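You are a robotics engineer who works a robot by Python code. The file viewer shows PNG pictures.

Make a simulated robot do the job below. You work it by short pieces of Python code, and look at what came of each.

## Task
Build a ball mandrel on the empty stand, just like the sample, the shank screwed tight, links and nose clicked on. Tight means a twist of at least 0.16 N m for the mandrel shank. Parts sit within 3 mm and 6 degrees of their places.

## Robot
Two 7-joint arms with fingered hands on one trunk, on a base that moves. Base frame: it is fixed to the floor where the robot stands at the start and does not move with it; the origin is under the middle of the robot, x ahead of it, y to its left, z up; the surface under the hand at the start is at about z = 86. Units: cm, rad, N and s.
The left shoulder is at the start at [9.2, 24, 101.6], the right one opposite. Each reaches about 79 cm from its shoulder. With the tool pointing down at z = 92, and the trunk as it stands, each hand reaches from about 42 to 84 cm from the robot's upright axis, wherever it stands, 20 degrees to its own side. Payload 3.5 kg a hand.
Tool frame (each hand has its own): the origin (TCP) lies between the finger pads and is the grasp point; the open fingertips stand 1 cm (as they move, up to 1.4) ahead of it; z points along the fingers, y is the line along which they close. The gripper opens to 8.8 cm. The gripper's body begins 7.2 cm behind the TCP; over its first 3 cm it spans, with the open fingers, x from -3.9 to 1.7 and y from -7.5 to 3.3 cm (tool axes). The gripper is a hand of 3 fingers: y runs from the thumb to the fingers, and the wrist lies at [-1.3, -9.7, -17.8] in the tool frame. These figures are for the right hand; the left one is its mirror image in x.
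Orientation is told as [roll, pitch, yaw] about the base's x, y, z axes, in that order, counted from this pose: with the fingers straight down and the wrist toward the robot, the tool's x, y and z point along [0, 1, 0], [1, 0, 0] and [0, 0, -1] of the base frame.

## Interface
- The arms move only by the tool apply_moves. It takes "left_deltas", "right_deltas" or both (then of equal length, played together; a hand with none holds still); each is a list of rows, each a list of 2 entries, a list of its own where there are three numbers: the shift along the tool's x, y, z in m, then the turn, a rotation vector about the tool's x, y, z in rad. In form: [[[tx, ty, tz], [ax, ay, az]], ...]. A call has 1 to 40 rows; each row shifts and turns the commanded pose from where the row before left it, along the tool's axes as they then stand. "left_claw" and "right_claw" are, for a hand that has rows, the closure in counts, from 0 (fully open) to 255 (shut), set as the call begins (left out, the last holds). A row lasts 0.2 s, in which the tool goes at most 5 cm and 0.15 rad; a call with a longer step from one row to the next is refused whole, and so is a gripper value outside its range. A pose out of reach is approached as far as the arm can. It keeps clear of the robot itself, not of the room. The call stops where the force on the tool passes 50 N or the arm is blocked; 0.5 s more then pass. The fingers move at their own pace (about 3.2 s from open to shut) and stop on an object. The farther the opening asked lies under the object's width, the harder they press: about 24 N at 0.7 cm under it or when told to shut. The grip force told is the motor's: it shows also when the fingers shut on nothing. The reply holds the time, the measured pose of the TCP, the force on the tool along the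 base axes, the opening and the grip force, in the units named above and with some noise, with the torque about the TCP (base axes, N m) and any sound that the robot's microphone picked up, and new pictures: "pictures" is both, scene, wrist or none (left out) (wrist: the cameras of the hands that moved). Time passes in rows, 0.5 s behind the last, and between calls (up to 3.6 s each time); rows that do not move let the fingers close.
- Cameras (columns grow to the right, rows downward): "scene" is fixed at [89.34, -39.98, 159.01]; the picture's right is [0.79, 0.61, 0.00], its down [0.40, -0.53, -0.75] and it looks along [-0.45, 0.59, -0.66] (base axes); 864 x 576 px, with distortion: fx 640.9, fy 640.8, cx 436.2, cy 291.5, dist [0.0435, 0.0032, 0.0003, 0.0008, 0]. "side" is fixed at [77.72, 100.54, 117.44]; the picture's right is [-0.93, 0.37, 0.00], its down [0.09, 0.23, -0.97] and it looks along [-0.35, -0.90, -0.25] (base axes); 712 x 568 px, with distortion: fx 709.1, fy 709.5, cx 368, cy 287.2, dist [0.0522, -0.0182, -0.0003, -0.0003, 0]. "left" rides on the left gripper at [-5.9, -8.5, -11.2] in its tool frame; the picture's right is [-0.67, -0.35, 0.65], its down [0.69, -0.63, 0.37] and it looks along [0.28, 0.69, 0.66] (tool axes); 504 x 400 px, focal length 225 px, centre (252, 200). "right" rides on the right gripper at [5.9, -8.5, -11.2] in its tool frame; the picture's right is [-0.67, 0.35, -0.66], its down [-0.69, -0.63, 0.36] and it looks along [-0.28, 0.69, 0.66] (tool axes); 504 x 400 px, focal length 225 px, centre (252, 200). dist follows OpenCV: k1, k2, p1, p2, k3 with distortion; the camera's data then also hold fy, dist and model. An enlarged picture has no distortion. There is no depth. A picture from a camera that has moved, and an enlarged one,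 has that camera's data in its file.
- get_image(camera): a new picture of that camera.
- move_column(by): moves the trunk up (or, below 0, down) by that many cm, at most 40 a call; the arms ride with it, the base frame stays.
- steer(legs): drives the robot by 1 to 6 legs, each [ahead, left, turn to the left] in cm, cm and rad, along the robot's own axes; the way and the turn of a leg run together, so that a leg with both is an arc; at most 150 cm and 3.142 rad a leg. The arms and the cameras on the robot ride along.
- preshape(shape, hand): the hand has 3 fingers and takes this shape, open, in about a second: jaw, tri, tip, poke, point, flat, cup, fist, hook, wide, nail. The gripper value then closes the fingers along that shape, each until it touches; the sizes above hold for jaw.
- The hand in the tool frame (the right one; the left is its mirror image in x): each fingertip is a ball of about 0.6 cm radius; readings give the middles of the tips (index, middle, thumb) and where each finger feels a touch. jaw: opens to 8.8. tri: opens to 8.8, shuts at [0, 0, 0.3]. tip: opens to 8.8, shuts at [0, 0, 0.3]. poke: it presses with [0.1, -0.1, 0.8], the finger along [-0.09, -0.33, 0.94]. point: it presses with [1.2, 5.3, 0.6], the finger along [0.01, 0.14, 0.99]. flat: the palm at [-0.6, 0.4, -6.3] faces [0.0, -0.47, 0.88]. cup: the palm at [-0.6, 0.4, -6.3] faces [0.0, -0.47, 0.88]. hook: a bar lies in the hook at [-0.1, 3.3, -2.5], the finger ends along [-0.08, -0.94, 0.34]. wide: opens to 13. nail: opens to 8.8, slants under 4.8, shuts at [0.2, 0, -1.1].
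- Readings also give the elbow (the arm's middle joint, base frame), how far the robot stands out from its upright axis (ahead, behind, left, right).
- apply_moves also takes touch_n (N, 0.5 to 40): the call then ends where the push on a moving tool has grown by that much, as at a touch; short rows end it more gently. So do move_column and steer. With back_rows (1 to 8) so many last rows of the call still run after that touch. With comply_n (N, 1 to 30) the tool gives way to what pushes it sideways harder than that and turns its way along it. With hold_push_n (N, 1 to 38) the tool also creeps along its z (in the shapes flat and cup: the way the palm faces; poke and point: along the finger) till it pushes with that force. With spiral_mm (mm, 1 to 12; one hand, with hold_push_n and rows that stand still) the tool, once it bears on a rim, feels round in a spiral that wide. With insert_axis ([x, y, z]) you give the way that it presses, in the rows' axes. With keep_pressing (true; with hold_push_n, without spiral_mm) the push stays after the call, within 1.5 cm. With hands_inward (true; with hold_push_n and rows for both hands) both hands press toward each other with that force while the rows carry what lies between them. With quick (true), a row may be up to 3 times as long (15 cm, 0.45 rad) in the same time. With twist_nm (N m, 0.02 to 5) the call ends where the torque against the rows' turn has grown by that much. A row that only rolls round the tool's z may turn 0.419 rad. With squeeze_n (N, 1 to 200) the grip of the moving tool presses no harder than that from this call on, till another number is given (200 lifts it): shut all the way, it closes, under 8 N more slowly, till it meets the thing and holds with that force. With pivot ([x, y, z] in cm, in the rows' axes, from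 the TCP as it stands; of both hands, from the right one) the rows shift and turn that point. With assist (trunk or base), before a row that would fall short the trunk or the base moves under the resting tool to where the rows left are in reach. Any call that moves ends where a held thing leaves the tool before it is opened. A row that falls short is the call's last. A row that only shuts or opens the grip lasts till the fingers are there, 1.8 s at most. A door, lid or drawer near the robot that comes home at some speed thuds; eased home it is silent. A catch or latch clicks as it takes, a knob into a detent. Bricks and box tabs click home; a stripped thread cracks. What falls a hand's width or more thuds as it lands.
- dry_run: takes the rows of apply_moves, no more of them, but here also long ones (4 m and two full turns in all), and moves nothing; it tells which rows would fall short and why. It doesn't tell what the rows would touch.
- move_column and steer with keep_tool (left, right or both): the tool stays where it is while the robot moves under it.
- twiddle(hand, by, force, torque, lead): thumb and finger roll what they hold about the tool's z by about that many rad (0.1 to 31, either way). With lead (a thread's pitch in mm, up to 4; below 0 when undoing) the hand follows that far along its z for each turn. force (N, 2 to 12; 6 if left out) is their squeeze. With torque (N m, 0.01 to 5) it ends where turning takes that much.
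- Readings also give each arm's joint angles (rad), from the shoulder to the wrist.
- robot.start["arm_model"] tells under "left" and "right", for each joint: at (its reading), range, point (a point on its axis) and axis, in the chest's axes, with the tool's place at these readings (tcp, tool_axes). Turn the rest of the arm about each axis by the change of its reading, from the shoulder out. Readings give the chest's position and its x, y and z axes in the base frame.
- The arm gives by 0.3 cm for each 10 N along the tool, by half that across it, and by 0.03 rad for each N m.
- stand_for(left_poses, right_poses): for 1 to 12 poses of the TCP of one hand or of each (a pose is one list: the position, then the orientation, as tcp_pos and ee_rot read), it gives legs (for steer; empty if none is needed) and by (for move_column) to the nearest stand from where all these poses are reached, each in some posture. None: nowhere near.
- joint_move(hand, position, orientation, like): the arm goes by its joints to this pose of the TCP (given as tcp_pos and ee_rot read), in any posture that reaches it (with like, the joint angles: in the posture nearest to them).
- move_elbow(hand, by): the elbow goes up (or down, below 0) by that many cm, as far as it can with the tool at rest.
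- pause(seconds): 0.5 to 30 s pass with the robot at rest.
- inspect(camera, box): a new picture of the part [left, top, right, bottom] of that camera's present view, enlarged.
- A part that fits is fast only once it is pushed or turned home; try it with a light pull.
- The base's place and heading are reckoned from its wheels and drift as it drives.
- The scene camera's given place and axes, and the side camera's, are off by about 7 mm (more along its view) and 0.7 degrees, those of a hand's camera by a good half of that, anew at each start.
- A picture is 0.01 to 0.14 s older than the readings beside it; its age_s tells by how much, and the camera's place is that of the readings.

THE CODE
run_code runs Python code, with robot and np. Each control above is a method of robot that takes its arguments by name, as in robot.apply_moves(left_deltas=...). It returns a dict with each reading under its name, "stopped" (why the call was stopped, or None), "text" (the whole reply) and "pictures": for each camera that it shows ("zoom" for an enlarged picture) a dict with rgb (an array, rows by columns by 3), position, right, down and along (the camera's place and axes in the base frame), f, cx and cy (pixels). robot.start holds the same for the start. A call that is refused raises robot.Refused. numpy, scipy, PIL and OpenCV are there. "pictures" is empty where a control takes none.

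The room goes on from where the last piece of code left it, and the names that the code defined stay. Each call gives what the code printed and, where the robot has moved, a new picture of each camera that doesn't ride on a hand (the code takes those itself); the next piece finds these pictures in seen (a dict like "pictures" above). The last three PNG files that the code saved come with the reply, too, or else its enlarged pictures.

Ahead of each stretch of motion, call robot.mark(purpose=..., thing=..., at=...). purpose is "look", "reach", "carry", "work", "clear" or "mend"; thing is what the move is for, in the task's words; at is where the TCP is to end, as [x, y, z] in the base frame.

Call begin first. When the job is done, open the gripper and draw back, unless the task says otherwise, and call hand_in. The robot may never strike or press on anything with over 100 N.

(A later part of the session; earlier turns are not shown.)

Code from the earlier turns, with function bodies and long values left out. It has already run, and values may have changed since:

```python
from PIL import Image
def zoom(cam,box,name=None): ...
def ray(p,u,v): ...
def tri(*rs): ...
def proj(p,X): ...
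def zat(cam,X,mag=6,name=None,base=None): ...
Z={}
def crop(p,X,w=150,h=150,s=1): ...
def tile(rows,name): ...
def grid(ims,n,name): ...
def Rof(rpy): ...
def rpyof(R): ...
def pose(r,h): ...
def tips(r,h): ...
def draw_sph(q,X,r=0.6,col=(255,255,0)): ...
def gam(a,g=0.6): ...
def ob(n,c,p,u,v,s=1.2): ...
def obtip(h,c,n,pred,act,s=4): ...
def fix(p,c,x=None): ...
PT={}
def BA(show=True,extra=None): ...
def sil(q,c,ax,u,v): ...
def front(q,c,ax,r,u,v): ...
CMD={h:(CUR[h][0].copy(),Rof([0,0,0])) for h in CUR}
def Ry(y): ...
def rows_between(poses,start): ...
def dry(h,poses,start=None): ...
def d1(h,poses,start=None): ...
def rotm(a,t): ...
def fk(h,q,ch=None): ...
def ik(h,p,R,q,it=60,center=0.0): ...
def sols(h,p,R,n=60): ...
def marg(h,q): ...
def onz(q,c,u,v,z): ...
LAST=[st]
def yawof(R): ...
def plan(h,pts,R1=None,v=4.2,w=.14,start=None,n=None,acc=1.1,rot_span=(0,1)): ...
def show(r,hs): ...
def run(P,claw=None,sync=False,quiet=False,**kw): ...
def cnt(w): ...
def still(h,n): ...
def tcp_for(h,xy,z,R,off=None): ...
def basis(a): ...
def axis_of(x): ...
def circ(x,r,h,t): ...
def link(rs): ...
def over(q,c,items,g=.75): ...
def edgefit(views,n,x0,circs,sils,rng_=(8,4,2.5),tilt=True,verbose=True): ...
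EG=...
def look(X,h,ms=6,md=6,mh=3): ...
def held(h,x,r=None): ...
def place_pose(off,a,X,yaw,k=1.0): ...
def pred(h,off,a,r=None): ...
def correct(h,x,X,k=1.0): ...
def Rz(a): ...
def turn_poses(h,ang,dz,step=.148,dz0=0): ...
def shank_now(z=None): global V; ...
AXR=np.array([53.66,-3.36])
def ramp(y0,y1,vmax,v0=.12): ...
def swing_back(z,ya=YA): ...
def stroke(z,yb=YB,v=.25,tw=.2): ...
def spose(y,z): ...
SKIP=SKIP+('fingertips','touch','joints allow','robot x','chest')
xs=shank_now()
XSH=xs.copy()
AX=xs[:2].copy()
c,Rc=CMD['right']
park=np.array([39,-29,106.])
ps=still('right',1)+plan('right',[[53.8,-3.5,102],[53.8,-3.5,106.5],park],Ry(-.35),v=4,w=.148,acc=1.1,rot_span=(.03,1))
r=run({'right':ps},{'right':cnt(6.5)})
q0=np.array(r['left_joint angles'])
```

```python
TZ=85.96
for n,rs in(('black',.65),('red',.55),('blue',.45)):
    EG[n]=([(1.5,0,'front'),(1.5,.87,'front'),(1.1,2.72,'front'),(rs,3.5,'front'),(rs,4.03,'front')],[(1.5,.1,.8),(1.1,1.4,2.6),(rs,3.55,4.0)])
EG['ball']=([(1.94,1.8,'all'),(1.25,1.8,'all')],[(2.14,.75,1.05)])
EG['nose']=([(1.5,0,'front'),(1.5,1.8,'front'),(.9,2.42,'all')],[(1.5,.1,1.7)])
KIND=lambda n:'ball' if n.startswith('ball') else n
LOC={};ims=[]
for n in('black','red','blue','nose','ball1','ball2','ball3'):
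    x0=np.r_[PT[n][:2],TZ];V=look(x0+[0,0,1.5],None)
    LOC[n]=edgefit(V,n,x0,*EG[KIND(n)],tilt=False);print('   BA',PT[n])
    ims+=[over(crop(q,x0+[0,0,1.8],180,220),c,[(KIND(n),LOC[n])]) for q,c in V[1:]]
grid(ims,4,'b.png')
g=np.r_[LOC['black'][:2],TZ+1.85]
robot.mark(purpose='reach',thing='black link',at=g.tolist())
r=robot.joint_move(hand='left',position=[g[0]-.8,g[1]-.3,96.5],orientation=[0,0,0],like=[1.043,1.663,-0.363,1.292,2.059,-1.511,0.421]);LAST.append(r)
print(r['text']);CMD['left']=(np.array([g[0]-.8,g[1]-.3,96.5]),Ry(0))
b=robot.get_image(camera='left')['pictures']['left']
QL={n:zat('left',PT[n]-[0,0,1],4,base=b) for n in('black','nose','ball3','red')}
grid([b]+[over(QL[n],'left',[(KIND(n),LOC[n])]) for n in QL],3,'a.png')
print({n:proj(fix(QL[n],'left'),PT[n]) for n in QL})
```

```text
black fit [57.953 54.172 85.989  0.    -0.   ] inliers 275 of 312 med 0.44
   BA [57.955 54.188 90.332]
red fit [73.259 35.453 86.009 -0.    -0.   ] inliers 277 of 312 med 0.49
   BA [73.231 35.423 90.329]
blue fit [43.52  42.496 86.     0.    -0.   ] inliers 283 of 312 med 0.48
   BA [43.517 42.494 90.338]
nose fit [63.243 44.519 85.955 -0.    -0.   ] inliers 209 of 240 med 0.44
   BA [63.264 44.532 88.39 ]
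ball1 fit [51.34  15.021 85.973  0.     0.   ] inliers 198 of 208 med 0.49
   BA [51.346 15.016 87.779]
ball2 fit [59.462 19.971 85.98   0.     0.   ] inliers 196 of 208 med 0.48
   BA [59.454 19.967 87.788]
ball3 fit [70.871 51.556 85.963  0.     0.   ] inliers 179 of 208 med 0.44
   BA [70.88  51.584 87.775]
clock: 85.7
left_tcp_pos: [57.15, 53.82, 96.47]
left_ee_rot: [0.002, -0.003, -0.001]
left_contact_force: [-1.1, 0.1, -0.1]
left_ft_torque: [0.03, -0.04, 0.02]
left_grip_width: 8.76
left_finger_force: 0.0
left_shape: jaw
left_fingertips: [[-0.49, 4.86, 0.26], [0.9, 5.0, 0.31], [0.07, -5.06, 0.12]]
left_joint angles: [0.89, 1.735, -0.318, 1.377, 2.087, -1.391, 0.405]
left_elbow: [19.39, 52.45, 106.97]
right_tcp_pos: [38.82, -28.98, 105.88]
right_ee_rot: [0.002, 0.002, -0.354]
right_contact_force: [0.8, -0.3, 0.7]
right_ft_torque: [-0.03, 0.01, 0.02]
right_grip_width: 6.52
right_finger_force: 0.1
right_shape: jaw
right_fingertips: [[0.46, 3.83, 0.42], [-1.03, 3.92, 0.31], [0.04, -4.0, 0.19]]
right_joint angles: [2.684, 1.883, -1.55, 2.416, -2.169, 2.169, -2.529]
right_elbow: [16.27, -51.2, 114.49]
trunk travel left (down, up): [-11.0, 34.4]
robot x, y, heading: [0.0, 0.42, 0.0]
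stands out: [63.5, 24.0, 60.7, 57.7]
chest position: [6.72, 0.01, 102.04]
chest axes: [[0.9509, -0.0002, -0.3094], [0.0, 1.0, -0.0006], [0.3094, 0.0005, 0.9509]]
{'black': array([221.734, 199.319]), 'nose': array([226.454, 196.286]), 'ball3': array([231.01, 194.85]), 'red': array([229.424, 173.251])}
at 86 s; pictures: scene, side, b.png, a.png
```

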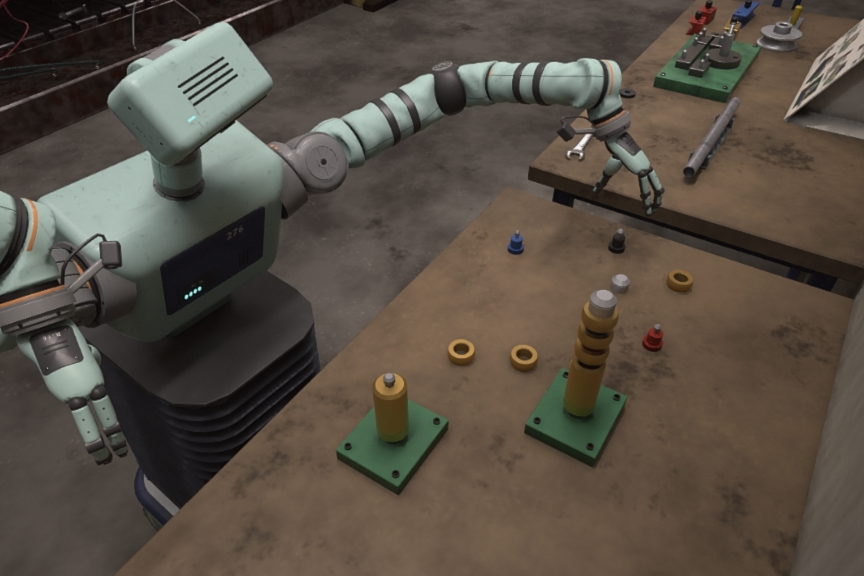

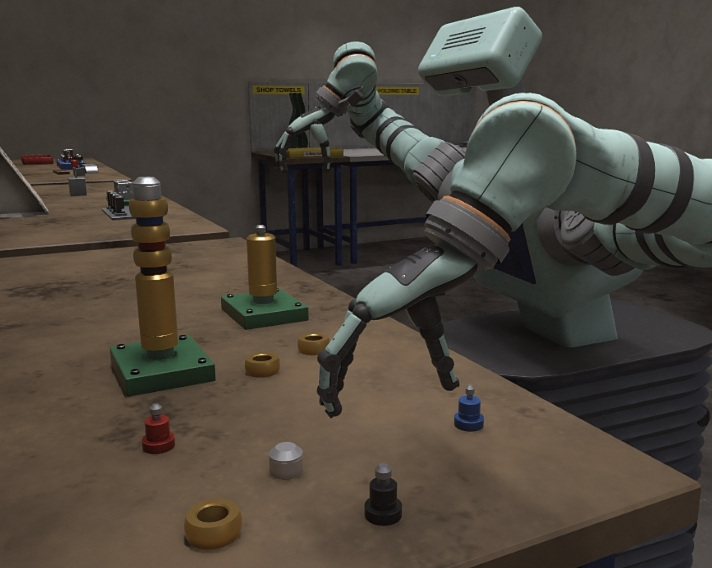

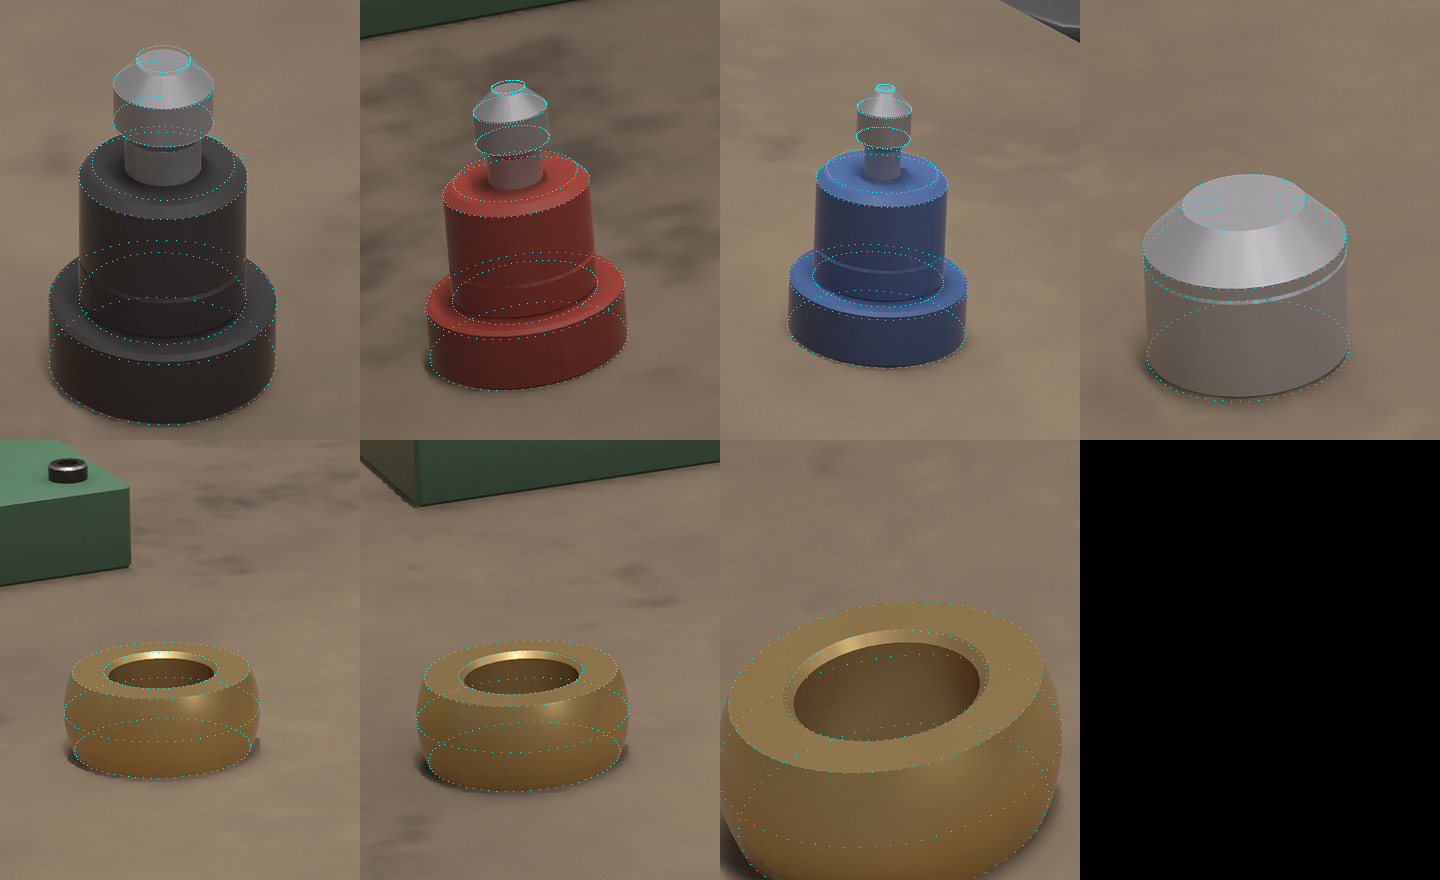

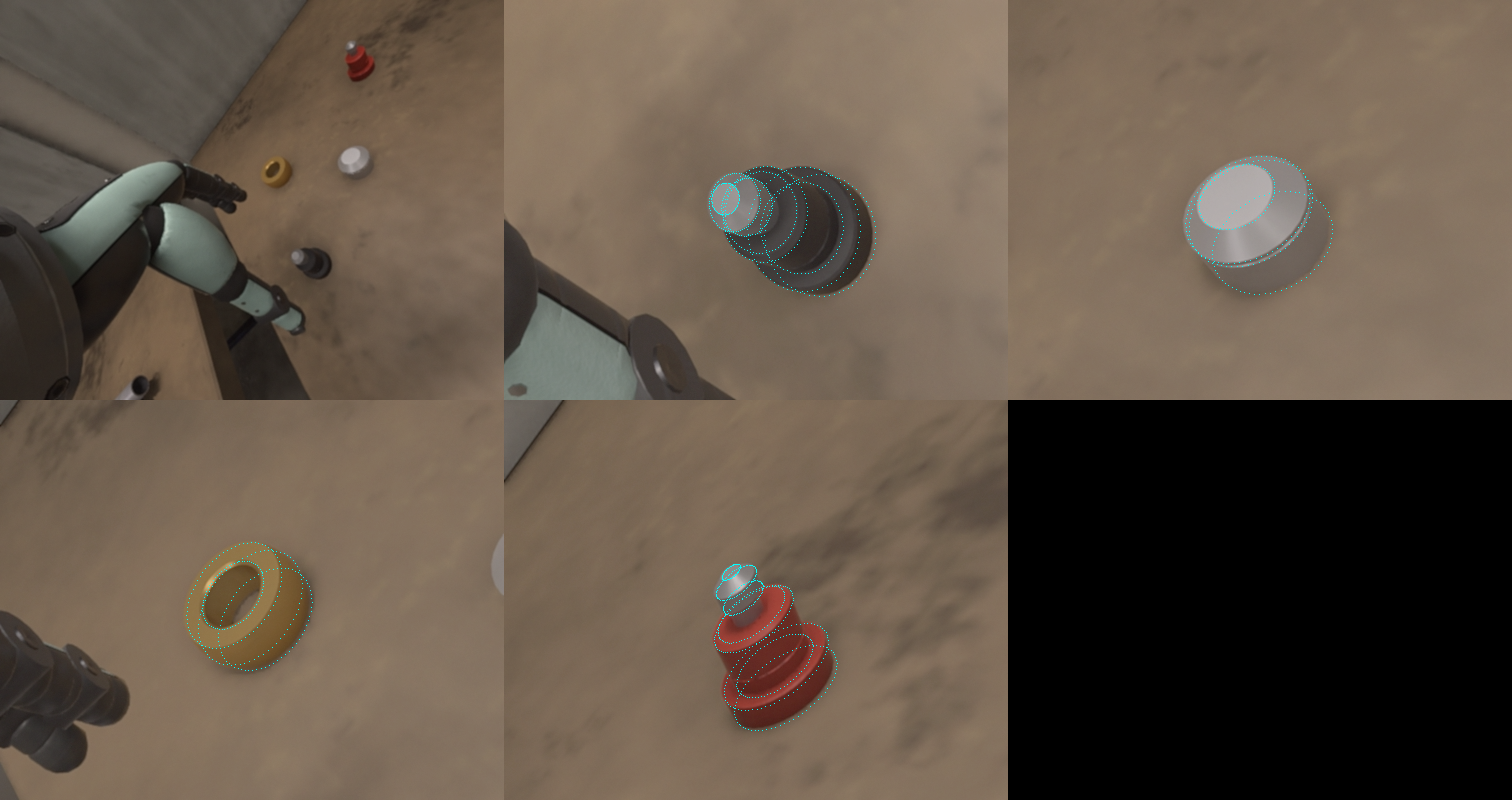

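```python
TZ=85.98
OFFL=np.array([.15,0,0])
g=tcp_for('left',LOC['black'],TZ+1.9,Ry(0),OFFL)
for y1 in(-.9,-.6,-.3,0):
    print(y1,d1('left',[(g,Ry(0)),(g+[0,0,10],Ry(0)),([54,20,106],Ry(y1/2)),([*AX,113],Ry(y1)),([*AX,100],Ry(y1))]))
ps=plan('left',[[g[0],g[1],93.5],g],Ry(0),v=1.5,acc=.7);print(len(ps),d1('left',ps))
r=run({'left':ps},{'left':cnt(4.6)})
def measure(n,x0,h='left',use=(0,1),tilt=True,extra=(),rng_=(12,7,4,2.5),name='a.png'):
    global V
    x0=np.r_[x0,0,0][:5];c0=x0[:3]+[0,0,1.2]
    V=look(c0,h,6,6,3.5)
    x=edgefit([V[i] for i in use],n,x0,*EG[KIND(n)],tilt=tilt,rng_=rng_)
    ims=[over(crop(q,fix(q,c)['position']*0+c0,150,150,2) if c!=h else q,c,[(KIND(n),x)]+list(extra)) for q,c in V]
    grid(ims,3,name);return x
x=measure('black',LOC['black'])
if not r['stopped'] and np.linalg.norm(x[:2]-LOC['black'][:2])<.15:
    r=run({'left':still('left',2)},{'left':255},squeeze_n=200);print(r['left_fingertips'],r.get('left_touch'))
    x=measure('black',x)
```

```text
-0.9 every row is in reach
-0.6 every row is in reach
-0.3 every row is in reach
0 every row is in reach
8 every row is in reach
stopped: None
   clock: 87.7
   left_tcp_pos: [58.04, 54.07, 87.93]
   left_ee_rot: [0.002, -0.001, -0.001]
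   left_contact_force: [0.9, 0.3, -0.6]
   left_ft_torque: [0.03, 0.0, -0.01]
   left_grip_width: 4.6
   left_finger_force: 0.1
black fit [57.945 54.166 85.992  0.003  0.002] inliers 270 of 312 med 0.49
stopped: None
   clock: 89.8
   left_tcp_pos: [57.81, 54.1, 87.99]
   left_ee_rot: [0.003, -0.004, -0.003]
   left_contact_force: [-0.2, -0.7, 2.8]
   left_mean force: [0.26, 0.17, 0.82]
   left_ft_torque: [0.0, -0.06, 0.0]
   left_grip_width: 1.34
   left_finger_force: 24.0
[[-0.63, 1.3, 0.47], [0.79, 1.54, 0.39], [-0.11, -1.41, 0.19]] [[-0.41, 1.29, 0.74], [0.65, 1.41, 1.03], [-0.12, -1.12, 0.36]]
black fit [57.8   54.123 86.047  0.043  0.   ] inliers 233 of 312 med 0.50
at 90 s; pictures: scene, side, a.png
```

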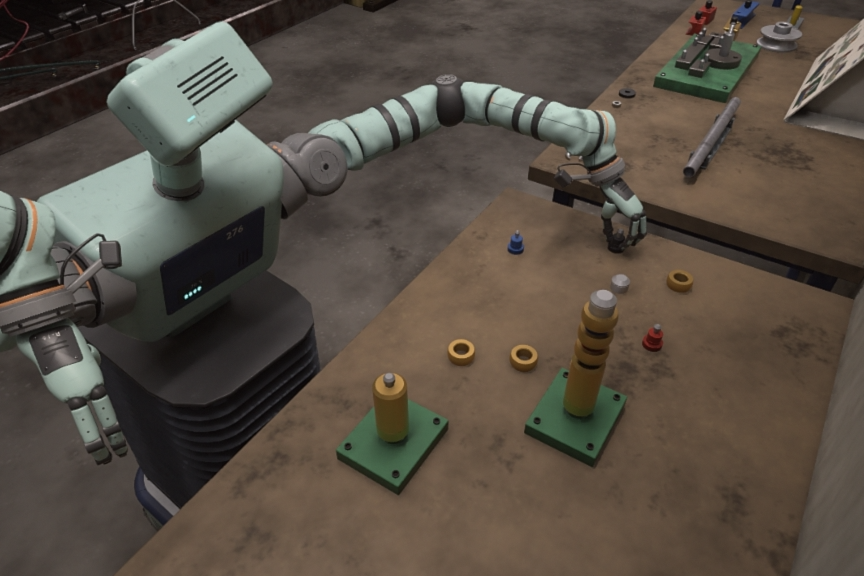

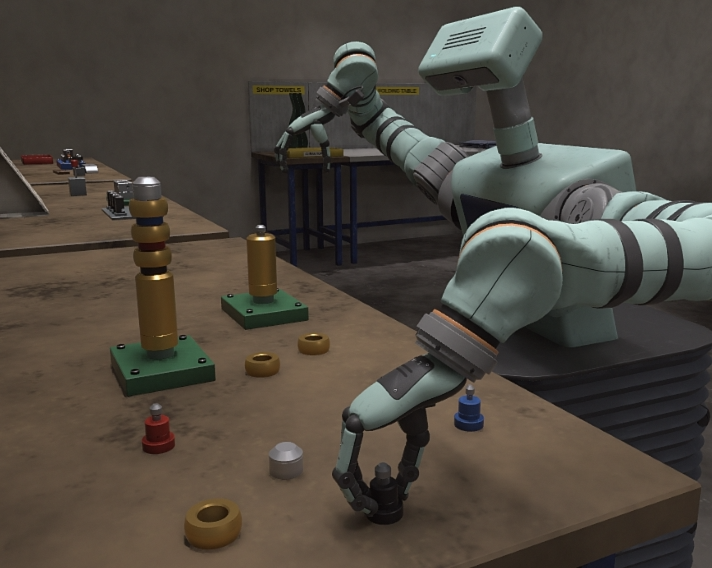

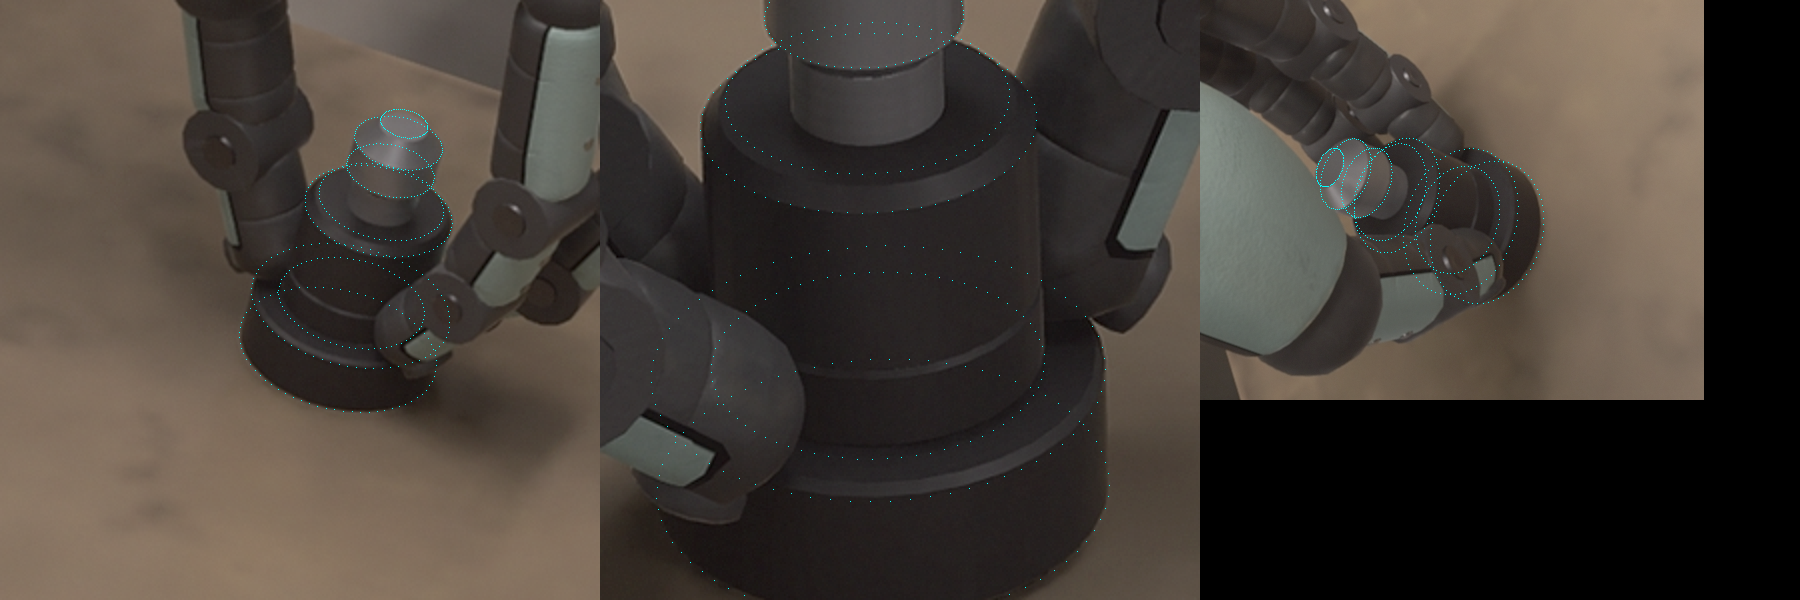

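```python
YL=-.3
ZTOP=XSH[2]+9.0
def carry(n,x,zb,clear=4.0,mid=None,k=1.0):
    global OFF,AA
    OFF,AA=held('left',x);print('in hand',OFF,AA)
    tgt,Rt=place_pose(OFF,AA,[*AX,zb],YL,k);c=CMD['left'][0];top=tgt[2]+clear
    pts=[[c[0],c[1],c[2]+min(11,top-c[2])]]+(mid(top) if mid else [])+[[tgt[0],tgt[1],top],tgt]
    ps=plan('left',pts,Rt,v=4.2,acc=1.0,rot_span=(.08,.9));t=d1('left',ps);print(len(ps),t)
    assert t.startswith('every')
    return ps
ps=carry('black',x,ZTOP+1.5+.7,mid=lambda t:[[54.5,18,t]])
print(np.array([p for p,_ in ps]))
robot.mark(purpose='carry',thing='black link',at=(ps[-1][0]-[0,0,2.2]).tolist())
r=run({'left':ps})
x0=pred('left',OFF,AA);print(x0,CMD['left'][0])
x=measure('black',x0,extra=[('shank',XSH)])
```

```text
in hand [ 0.017 -0.018  1.943] [ 0.004  0.047 -0.999]
20 every row is in reach
[[ 57.951  54.008  88.478]
 [ 57.934  53.832  90.061]
 [ 57.862  53.082  92.534]
 [ 57.677  51.148  95.532]
 [ 57.374  47.982  98.234]
 [ 57.022  44.309 100.198]
 [ 56.647  40.397 101.632]
 [ 56.26   36.366 102.686]
 [ 55.875  32.287 103.541]
 [ 55.505  28.194 104.331]
 [ 55.151  24.084 105.043]
 [ 54.818  19.958 105.661]
 [ 54.512  15.815 106.161]
 [ 54.24   11.653 106.508]
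 [ 54.016   7.476 106.648]
 [ 53.824   3.301 106.47 ]
 [ 53.662  -0.214 105.806]
 [ 53.558  -2.479 104.595]
 [ 53.521  -3.274 103.242]
 [ 53.518  -3.337 102.648]]
stopped: None
   clock: 94.9
   left_tcp_pos: [53.47, -3.2, 102.59]
   left_ee_rot: [0.002, -0.041, -0.297]
   left_contact_force: [-0.2, 0.1, -1.1]
   left_ft_torque: [-0.01, -0.01, -0.05]
   left_grip_width: 1.25
   left_finger_force: 24.0
[ 53.535  -3.198 100.648   0.006  -0.   ] [ 53.518  -3.337 102.648]
black fit [ 53.346  -3.176 100.548  -0.011   0.023] inliers 188 of 312 med 0.48
at 95 s; pictures: scene, side, a.png
```

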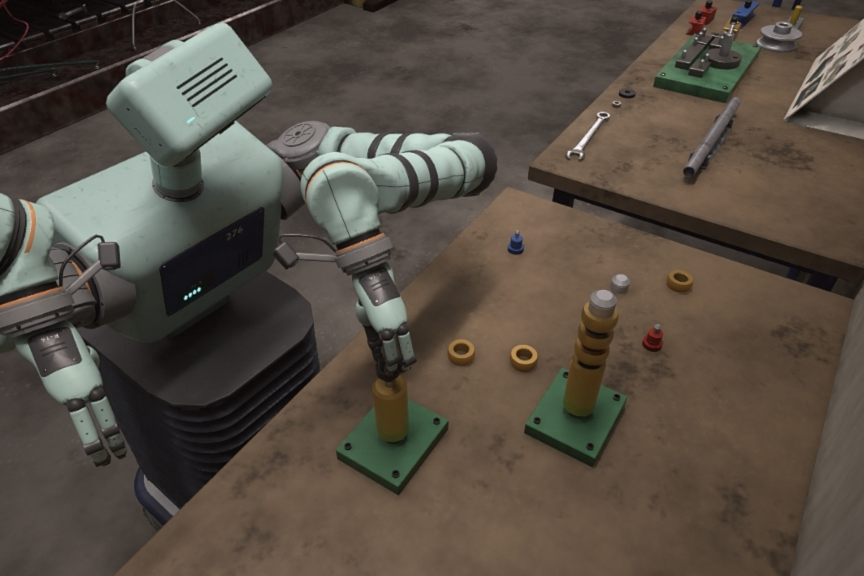

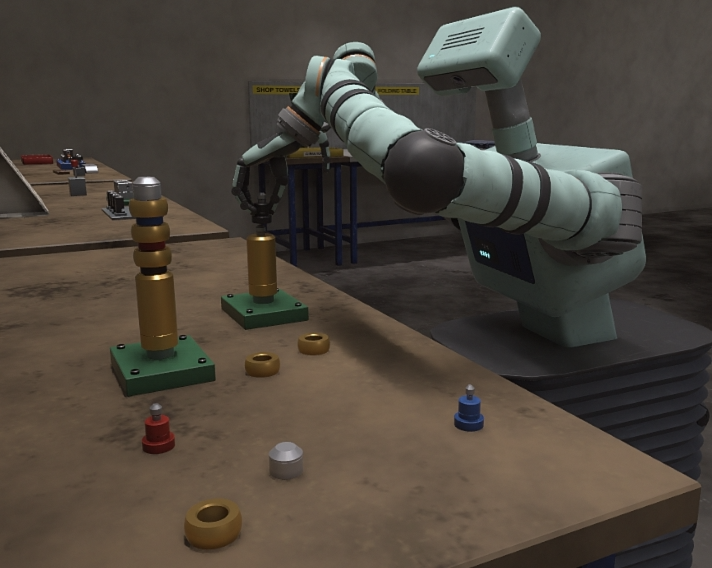

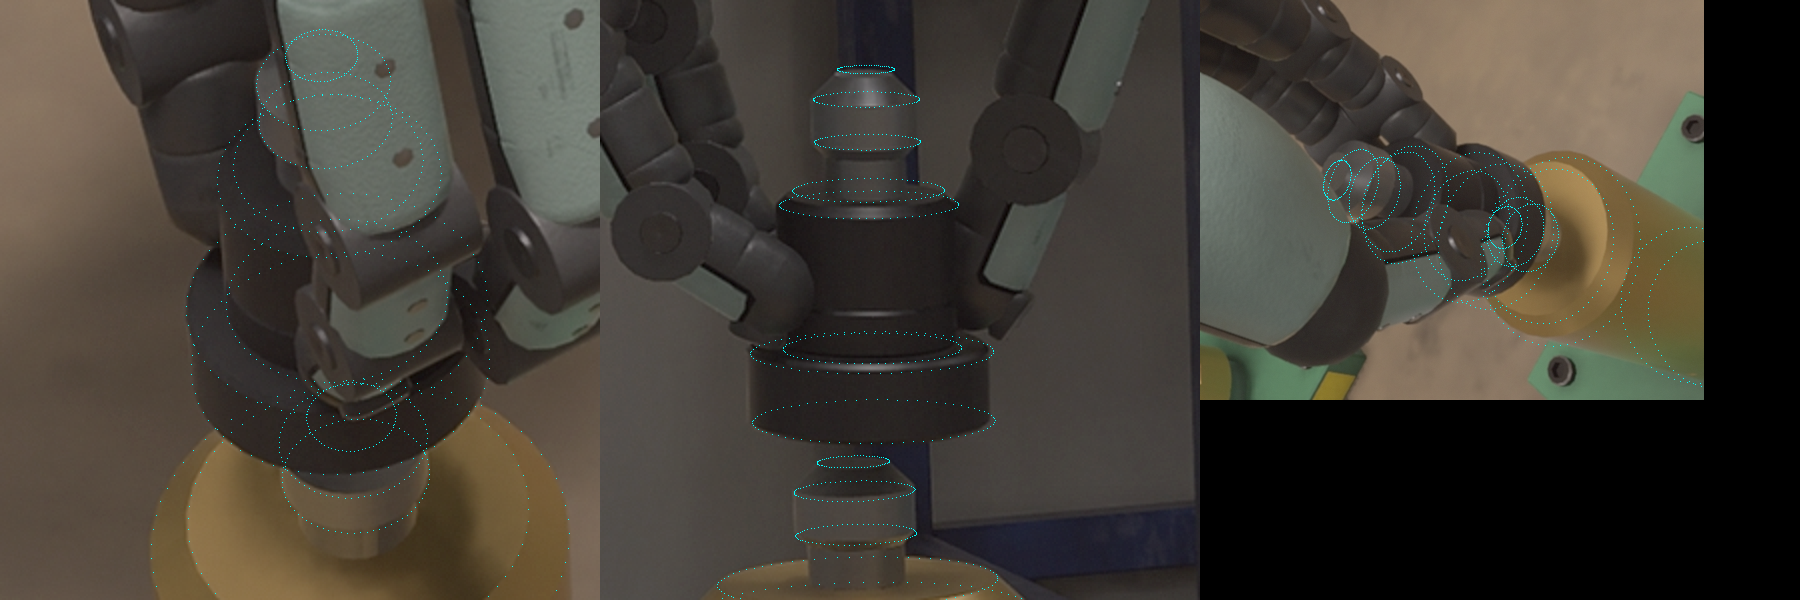

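```python
def lower(x,z1,z2,touch,step=.2,k=.5):
    tgt,Rt=correct('left',x,[*AX,z1],k);c=CMD['left'][0]
    ps=[(np.r_[tgt[:2],(c[2]+tgt[2])/2],Rt)]+[(tgt-[0,0,d],Rt) for d in np.arange(0,z1-z2+1e-6,step)]
    return run({'left':ps},touch_n=touch)
x[0]+=.03
OFF,AA=held('left',x)
r=lower(x,ZTOP+1.6,ZTOP-.2,6)
x0=pred('left',OFF,AA);print(x0,ZTOP)
x=measure('black',x0,extra=[('shank',XSH)])
```

```text
stopped: stopped in row 11 (left hand): the force on the tool changed by as much as was asked; the commanded pose now lies on the row's line, as far along as the tool got
   clock: 97.5
   left_tcp_pos: [53.54, -3.69, 100.66]
   left_ee_rot: [0.014, -0.035, -0.3]
   left_contact_force: [-0.2, -5.1, -0.6]
   left_ft_torque: [-0.04, 0.0, 0.01]
   left_grip_width: 1.18
   left_finger_force: 24.9
   stopped in row 11 (left hand): the force on the tool changed by as much as was asked; the commanded pose now lies on the row's line, as far along as the tool got
[53.441 -3.639 98.618 -0.008  0.01 ] 98.50703983117725
black fit [53.472 -3.698 98.642  0.031  0.07 ] inliers 172 of 312 med 0.55
at 98 s; pictures: scene, side, a.png
```

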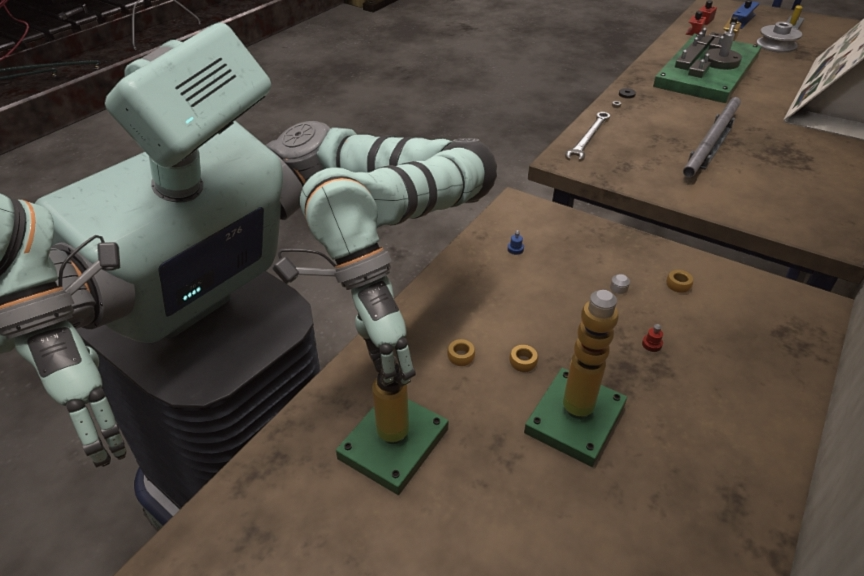

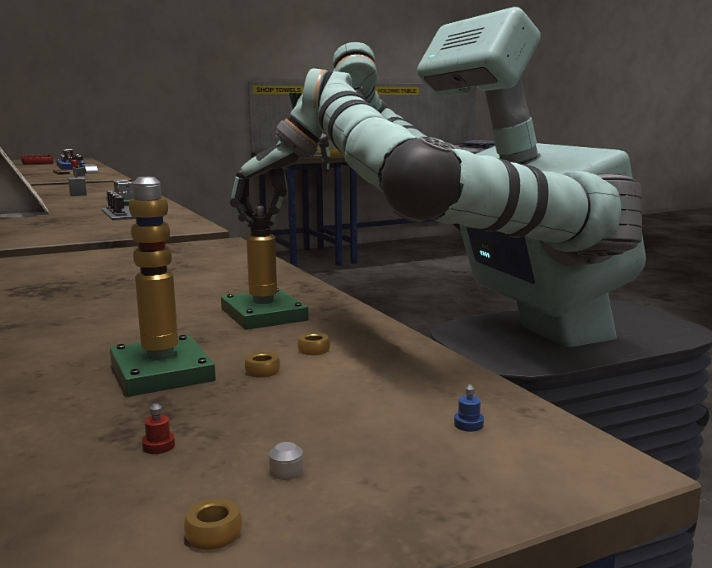

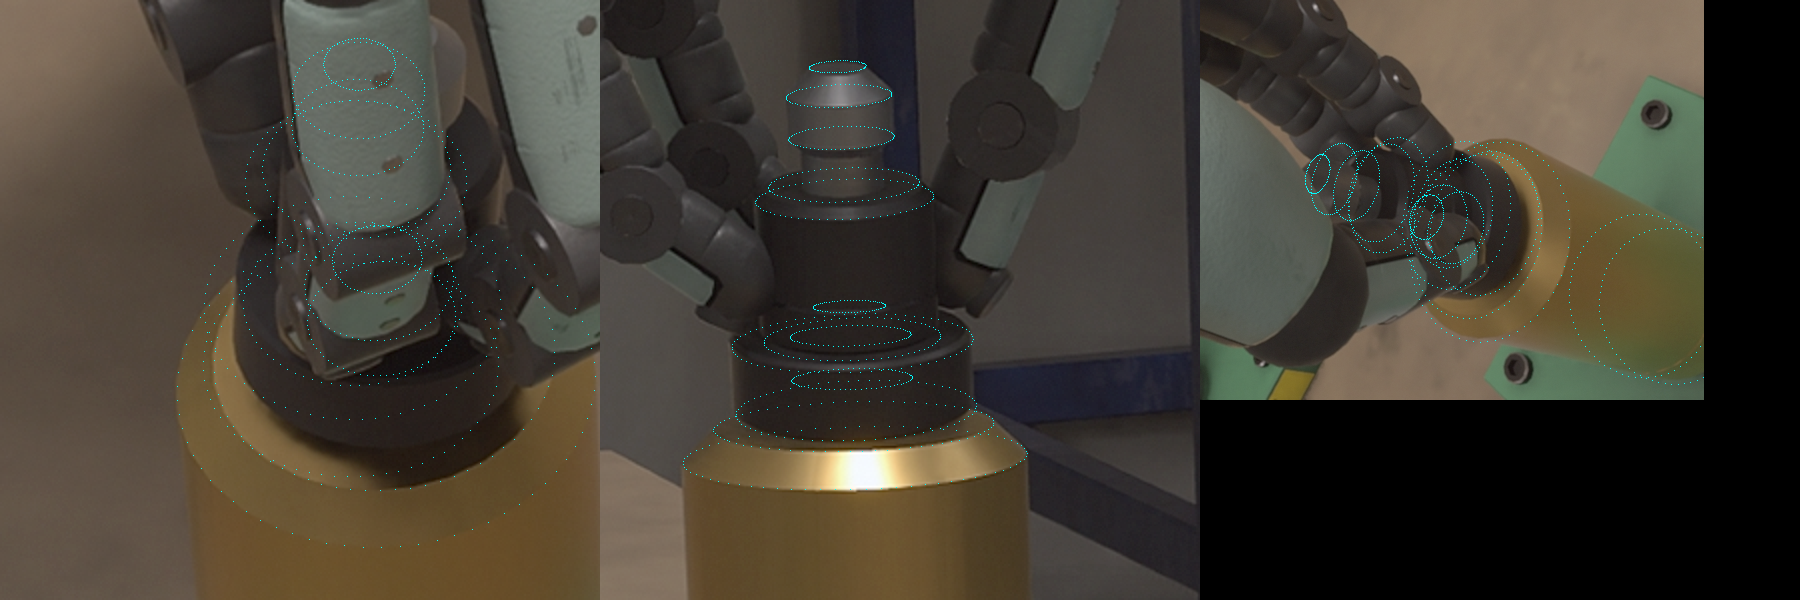

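```python
c0=np.r_[AX,100.3]
grid([gam(crop(V[0][0],c0,150,170,2)['rgb'],.5),gam(crop(V[1][0],c0,150,170,2)['rgb'],.5),gam(np.array(Image.fromarray(V[2][0]['rgb']).resize((756,600))),.5)],3,'b.png')
for ty in(.12,.18,.24):
    xx=edgefit(V[:2],'black',[53.55,-3.45,98.8,.03,ty],*EG['black'],rng_=(7,4,2.5))
xx=edgefit(V[:2],'black',[53.55,-3.45,98.8,.03,.18],*EG['black'],rng_=(7,4,2.5))
grid([over(crop(q,c0,150,170,2) if c!='left' else q,c,[('black',xx)],.5) for q,c in V],3,'a.png')
print(LAST[-1]['text'])
```

```text
black fit [53.546 -3.328 98.759  0.041  0.109] inliers 204 of 312 med 0.46
black fit [53.558 -3.344 98.772  0.038  0.12 ] inliers 205 of 312 med 0.42
black fit [53.578 -3.373 98.814  0.04   0.152] inliers 189 of 312 med 0.56
black fit [53.558 -3.344 98.772  0.038  0.12 ] inliers 205 of 312 med 0.42
clock: 97.5
left_tcp_pos: [53.54, -3.69, 100.66]
left_ee_rot: [0.014, -0.035, -0.3]
left_contact_force: [-0.2, -5.1, -0.6]
left_ft_torque: [-0.04, 0.0, 0.01]
left_grip_width: 1.18
left_finger_force: 24.9
left_shape: jaw
left_fingertips: [[-0.62, 0.8, 0.2], [0.86, 1.26, 0.29], [-0.06, -1.33, 0.23]]
left_touch: [[-0.45, 0.66, 0.21], [0.8, 1.08, 0.39], [-0.11, -1.04, 0.23]]
left_joint angles: [1.988, 0.681, -0.99, 1.784, 1.847, -2.014, 1.845]
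left_elbow: [41.66, 27.93, 109.5]
right_tcp_pos: [38.75, -29.3, 105.87]
right_ee_rot: [0.003, 0.003, -0.353]
right_contact_force: [-0.8, 0.2, -0.6]
right_ft_torque: [0.01, -0.04, 0.0]
right_grip_width: 6.52
right_finger_force: 0.1
right_shape: jaw
right_fingertips: [[0.46, 3.83, 0.42], [-1.03, 3.92, 0.31], [0.04, -4.0, 0.19]]
right_joint angles: [2.684, 1.881, -1.55, 2.416, -2.169, 2.171, -2.529]
right_elbow: [16.65, -51.0, 114.77]
left joints allow a turn about the tool's z of: [2.094, -1.396]
trunk travel left (down, up): [-11.0, 34.4]
robot x, y, heading: [0.0, 0.42, 0.0]
stands out: [58.4, 24.0, 33.5, 57.9]
chest position: [6.72, -0.27, 102.07]
chest axes: [[0.9508, 0.0005, -0.3098], [0.0001, 1.0, 0.002], [0.3098, -0.0019, 0.9508]]
stopped in row 11 (left hand): the force on the tool changed by as much as was asked; the commanded pose now lies on the row's line, as far along as the tool got
at 98 s; pictures: a.png
```

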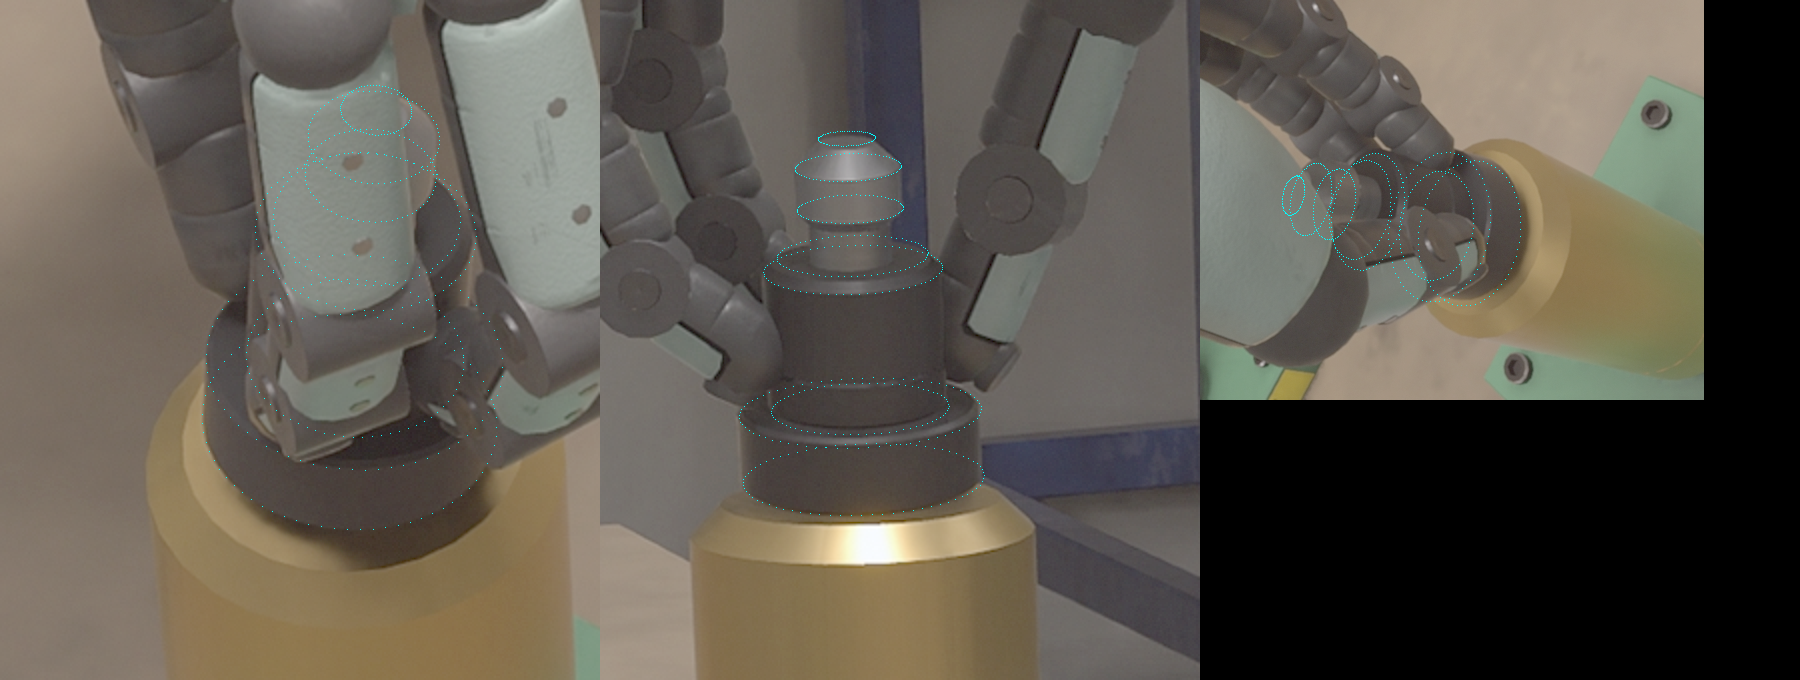

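```python
def run(P,claw=None,sync=False,quiet=False,**kw):
    a={h+'_deltas':rows_between(ps,CMD[h]) for h,ps in P.items()}
    for h,c in(claw or {}).items(): a[h+'_claw']=int(round(c))
    r=robot.apply_moves(**a,**kw);LAST.append(r)
    for h,ps in P.items():
        if r['stopped'] and "row's line" in r['stopped']:
            m=pose(r,h)[0];pp=[CMD[h]]+list(ps);best=None
            for (a0,_),(a1,R1) in zip(pp[:-1],pp[1:]):
                d=np.array(a1)-a0;t=np.clip((m-a0)@d/(d@d+1e-9),0,1);q=a0+t*d
                if best is None or np.linalg.norm(q-m)<best[0]: best=(np.linalg.norm(q-m),q,R1)
            CMD[h]=best[1:]
        else: CMD[h]=pose(r,h) if(sync or r['stopped']) else (np.array(ps[-1][0],float),ps[-1][1])
    if not quiet: show(r,P)
    return r
SKIP=tuple(k for k in SKIP if k not in('fingertips','touch'))
c,Rc=CMD['left'];c=np.array([53.70,-3.40,c[2]]);CMD['left']=(c,Rc)
robot.mark(purpose='work',thing='black link',at=(c-[0,0,.5]).tolist())
r=run({'left':[(c-[0.004*i,0,.09*i],Rc) for i in range(1,12)]},{'left':255},squeeze_n=14,touch_n=18)
x=measure('black',[*AX,98.6,0,.03],extra=[])
```

```text
clock: 100.2
   left_tcp_pos: [53.52, -3.74, 100.53]
   left_ee_rot: [0.012, -0.039, -0.299]
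   left_contact_force: [1.0, -9.9, 14.9]
   left_ft_torque: [0.0, 0.04, 0.01]
   left_grip_width: 1.49
   left_finger_force: 13.9
   left_fingertips: [[-0.41, 1.1, 0.31], [0.86, 1.26, 0.29], [-0.32, -1.25, 0.16]]
   left_touch: [[-0.29, 0.88, 0.33], [0.83, 1.0, 0.26], [-0.13, -1.17, 0.42]]
   heard: snap
black fit [53.566 -3.311 98.555  0.008  0.011] inliers 185 of 312 med 0.50
at 100 s; pictures: scene, side, a.png
```

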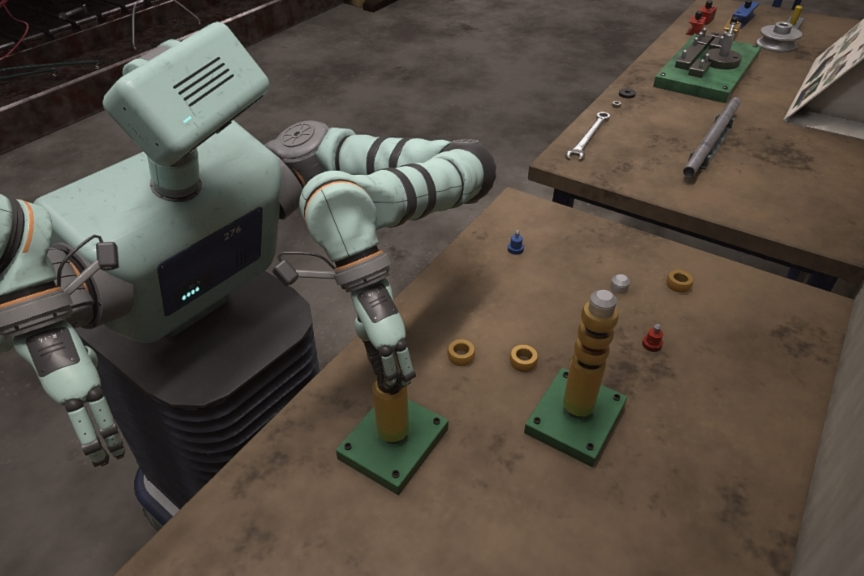

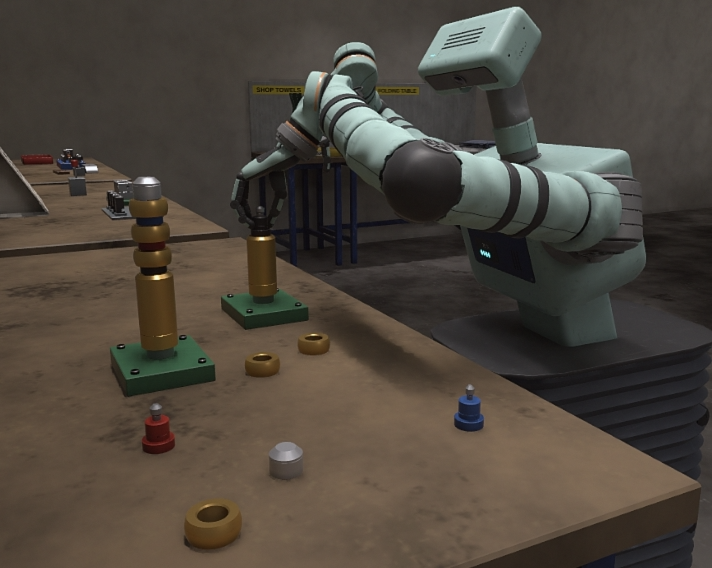

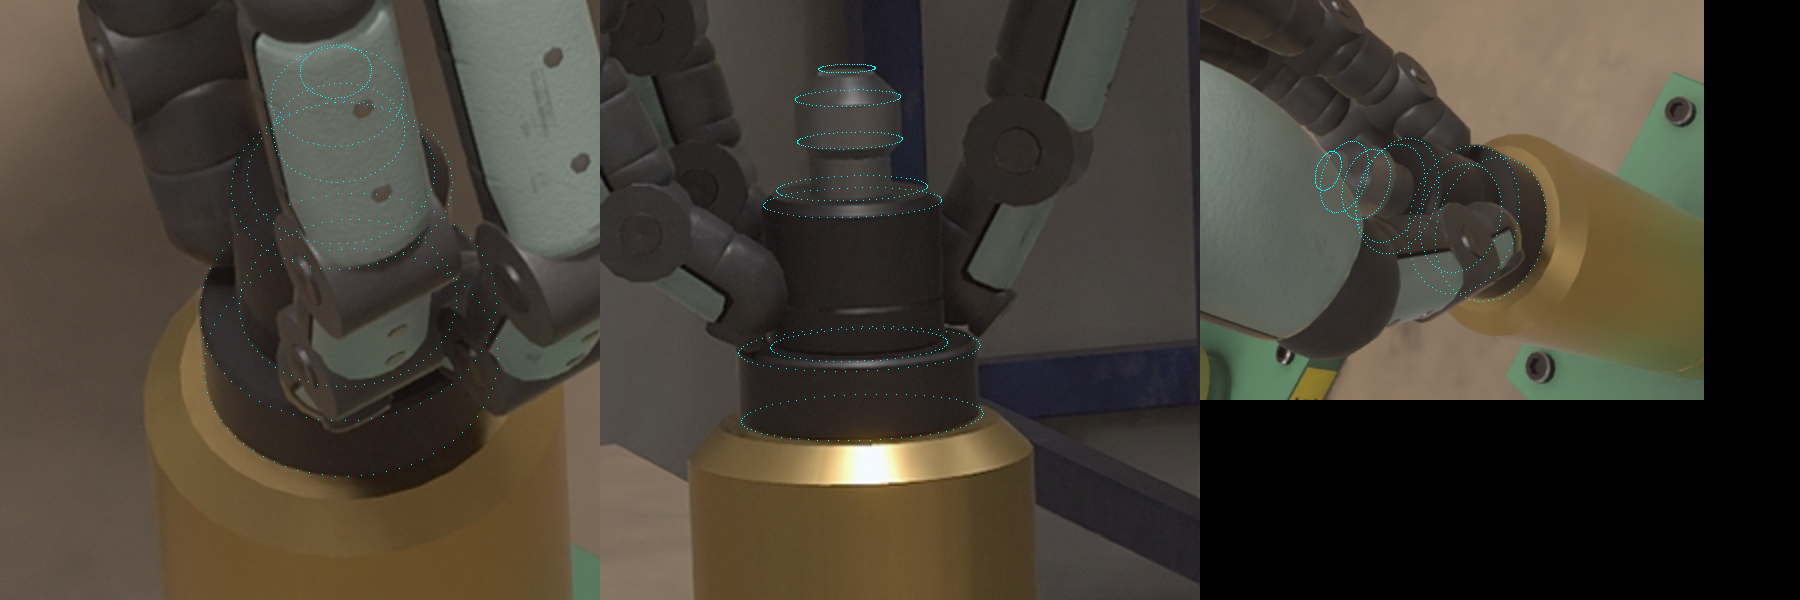

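```python
c,Rc=CMD['left']
robot.mark(purpose='work',thing='black link',at=(c+[0,0,1.1]).tolist())
r=run({'left':[(c+[0,0,d],Rc) for d in(.3,.6,.85,1.02,1.12)]})
x=measure('black',x,extra=[]);print(CMD['left'][0])
```

```text
clock: 101.4
   left_tcp_pos: [53.5, -3.63, 100.66]
   left_ee_rot: [0.015, -0.033, -0.304]
   left_contact_force: [-3.5, -6.7, -7.4]
   left_ft_torque: [-0.01, 0.0, -0.04]
   left_grip_width: 1.49
   left_finger_force: 13.5
   left_fingertips: [[-0.47, 1.07, 0.35], [1.07, 1.32, 0.35], [-0.36, -1.32, 0.15]]
   left_touch: [[-0.25, 0.91, 0.24], [0.78, 1.02, 0.28], [-0.18, -0.94, 0.2]]
black fit [53.567 -3.303 98.55   0.007  0.004] inliers 186 of 312 med 0.47
[ 53.656  -3.4   100.79 ]
at 101 s; pictures: scene, side, a.png
```

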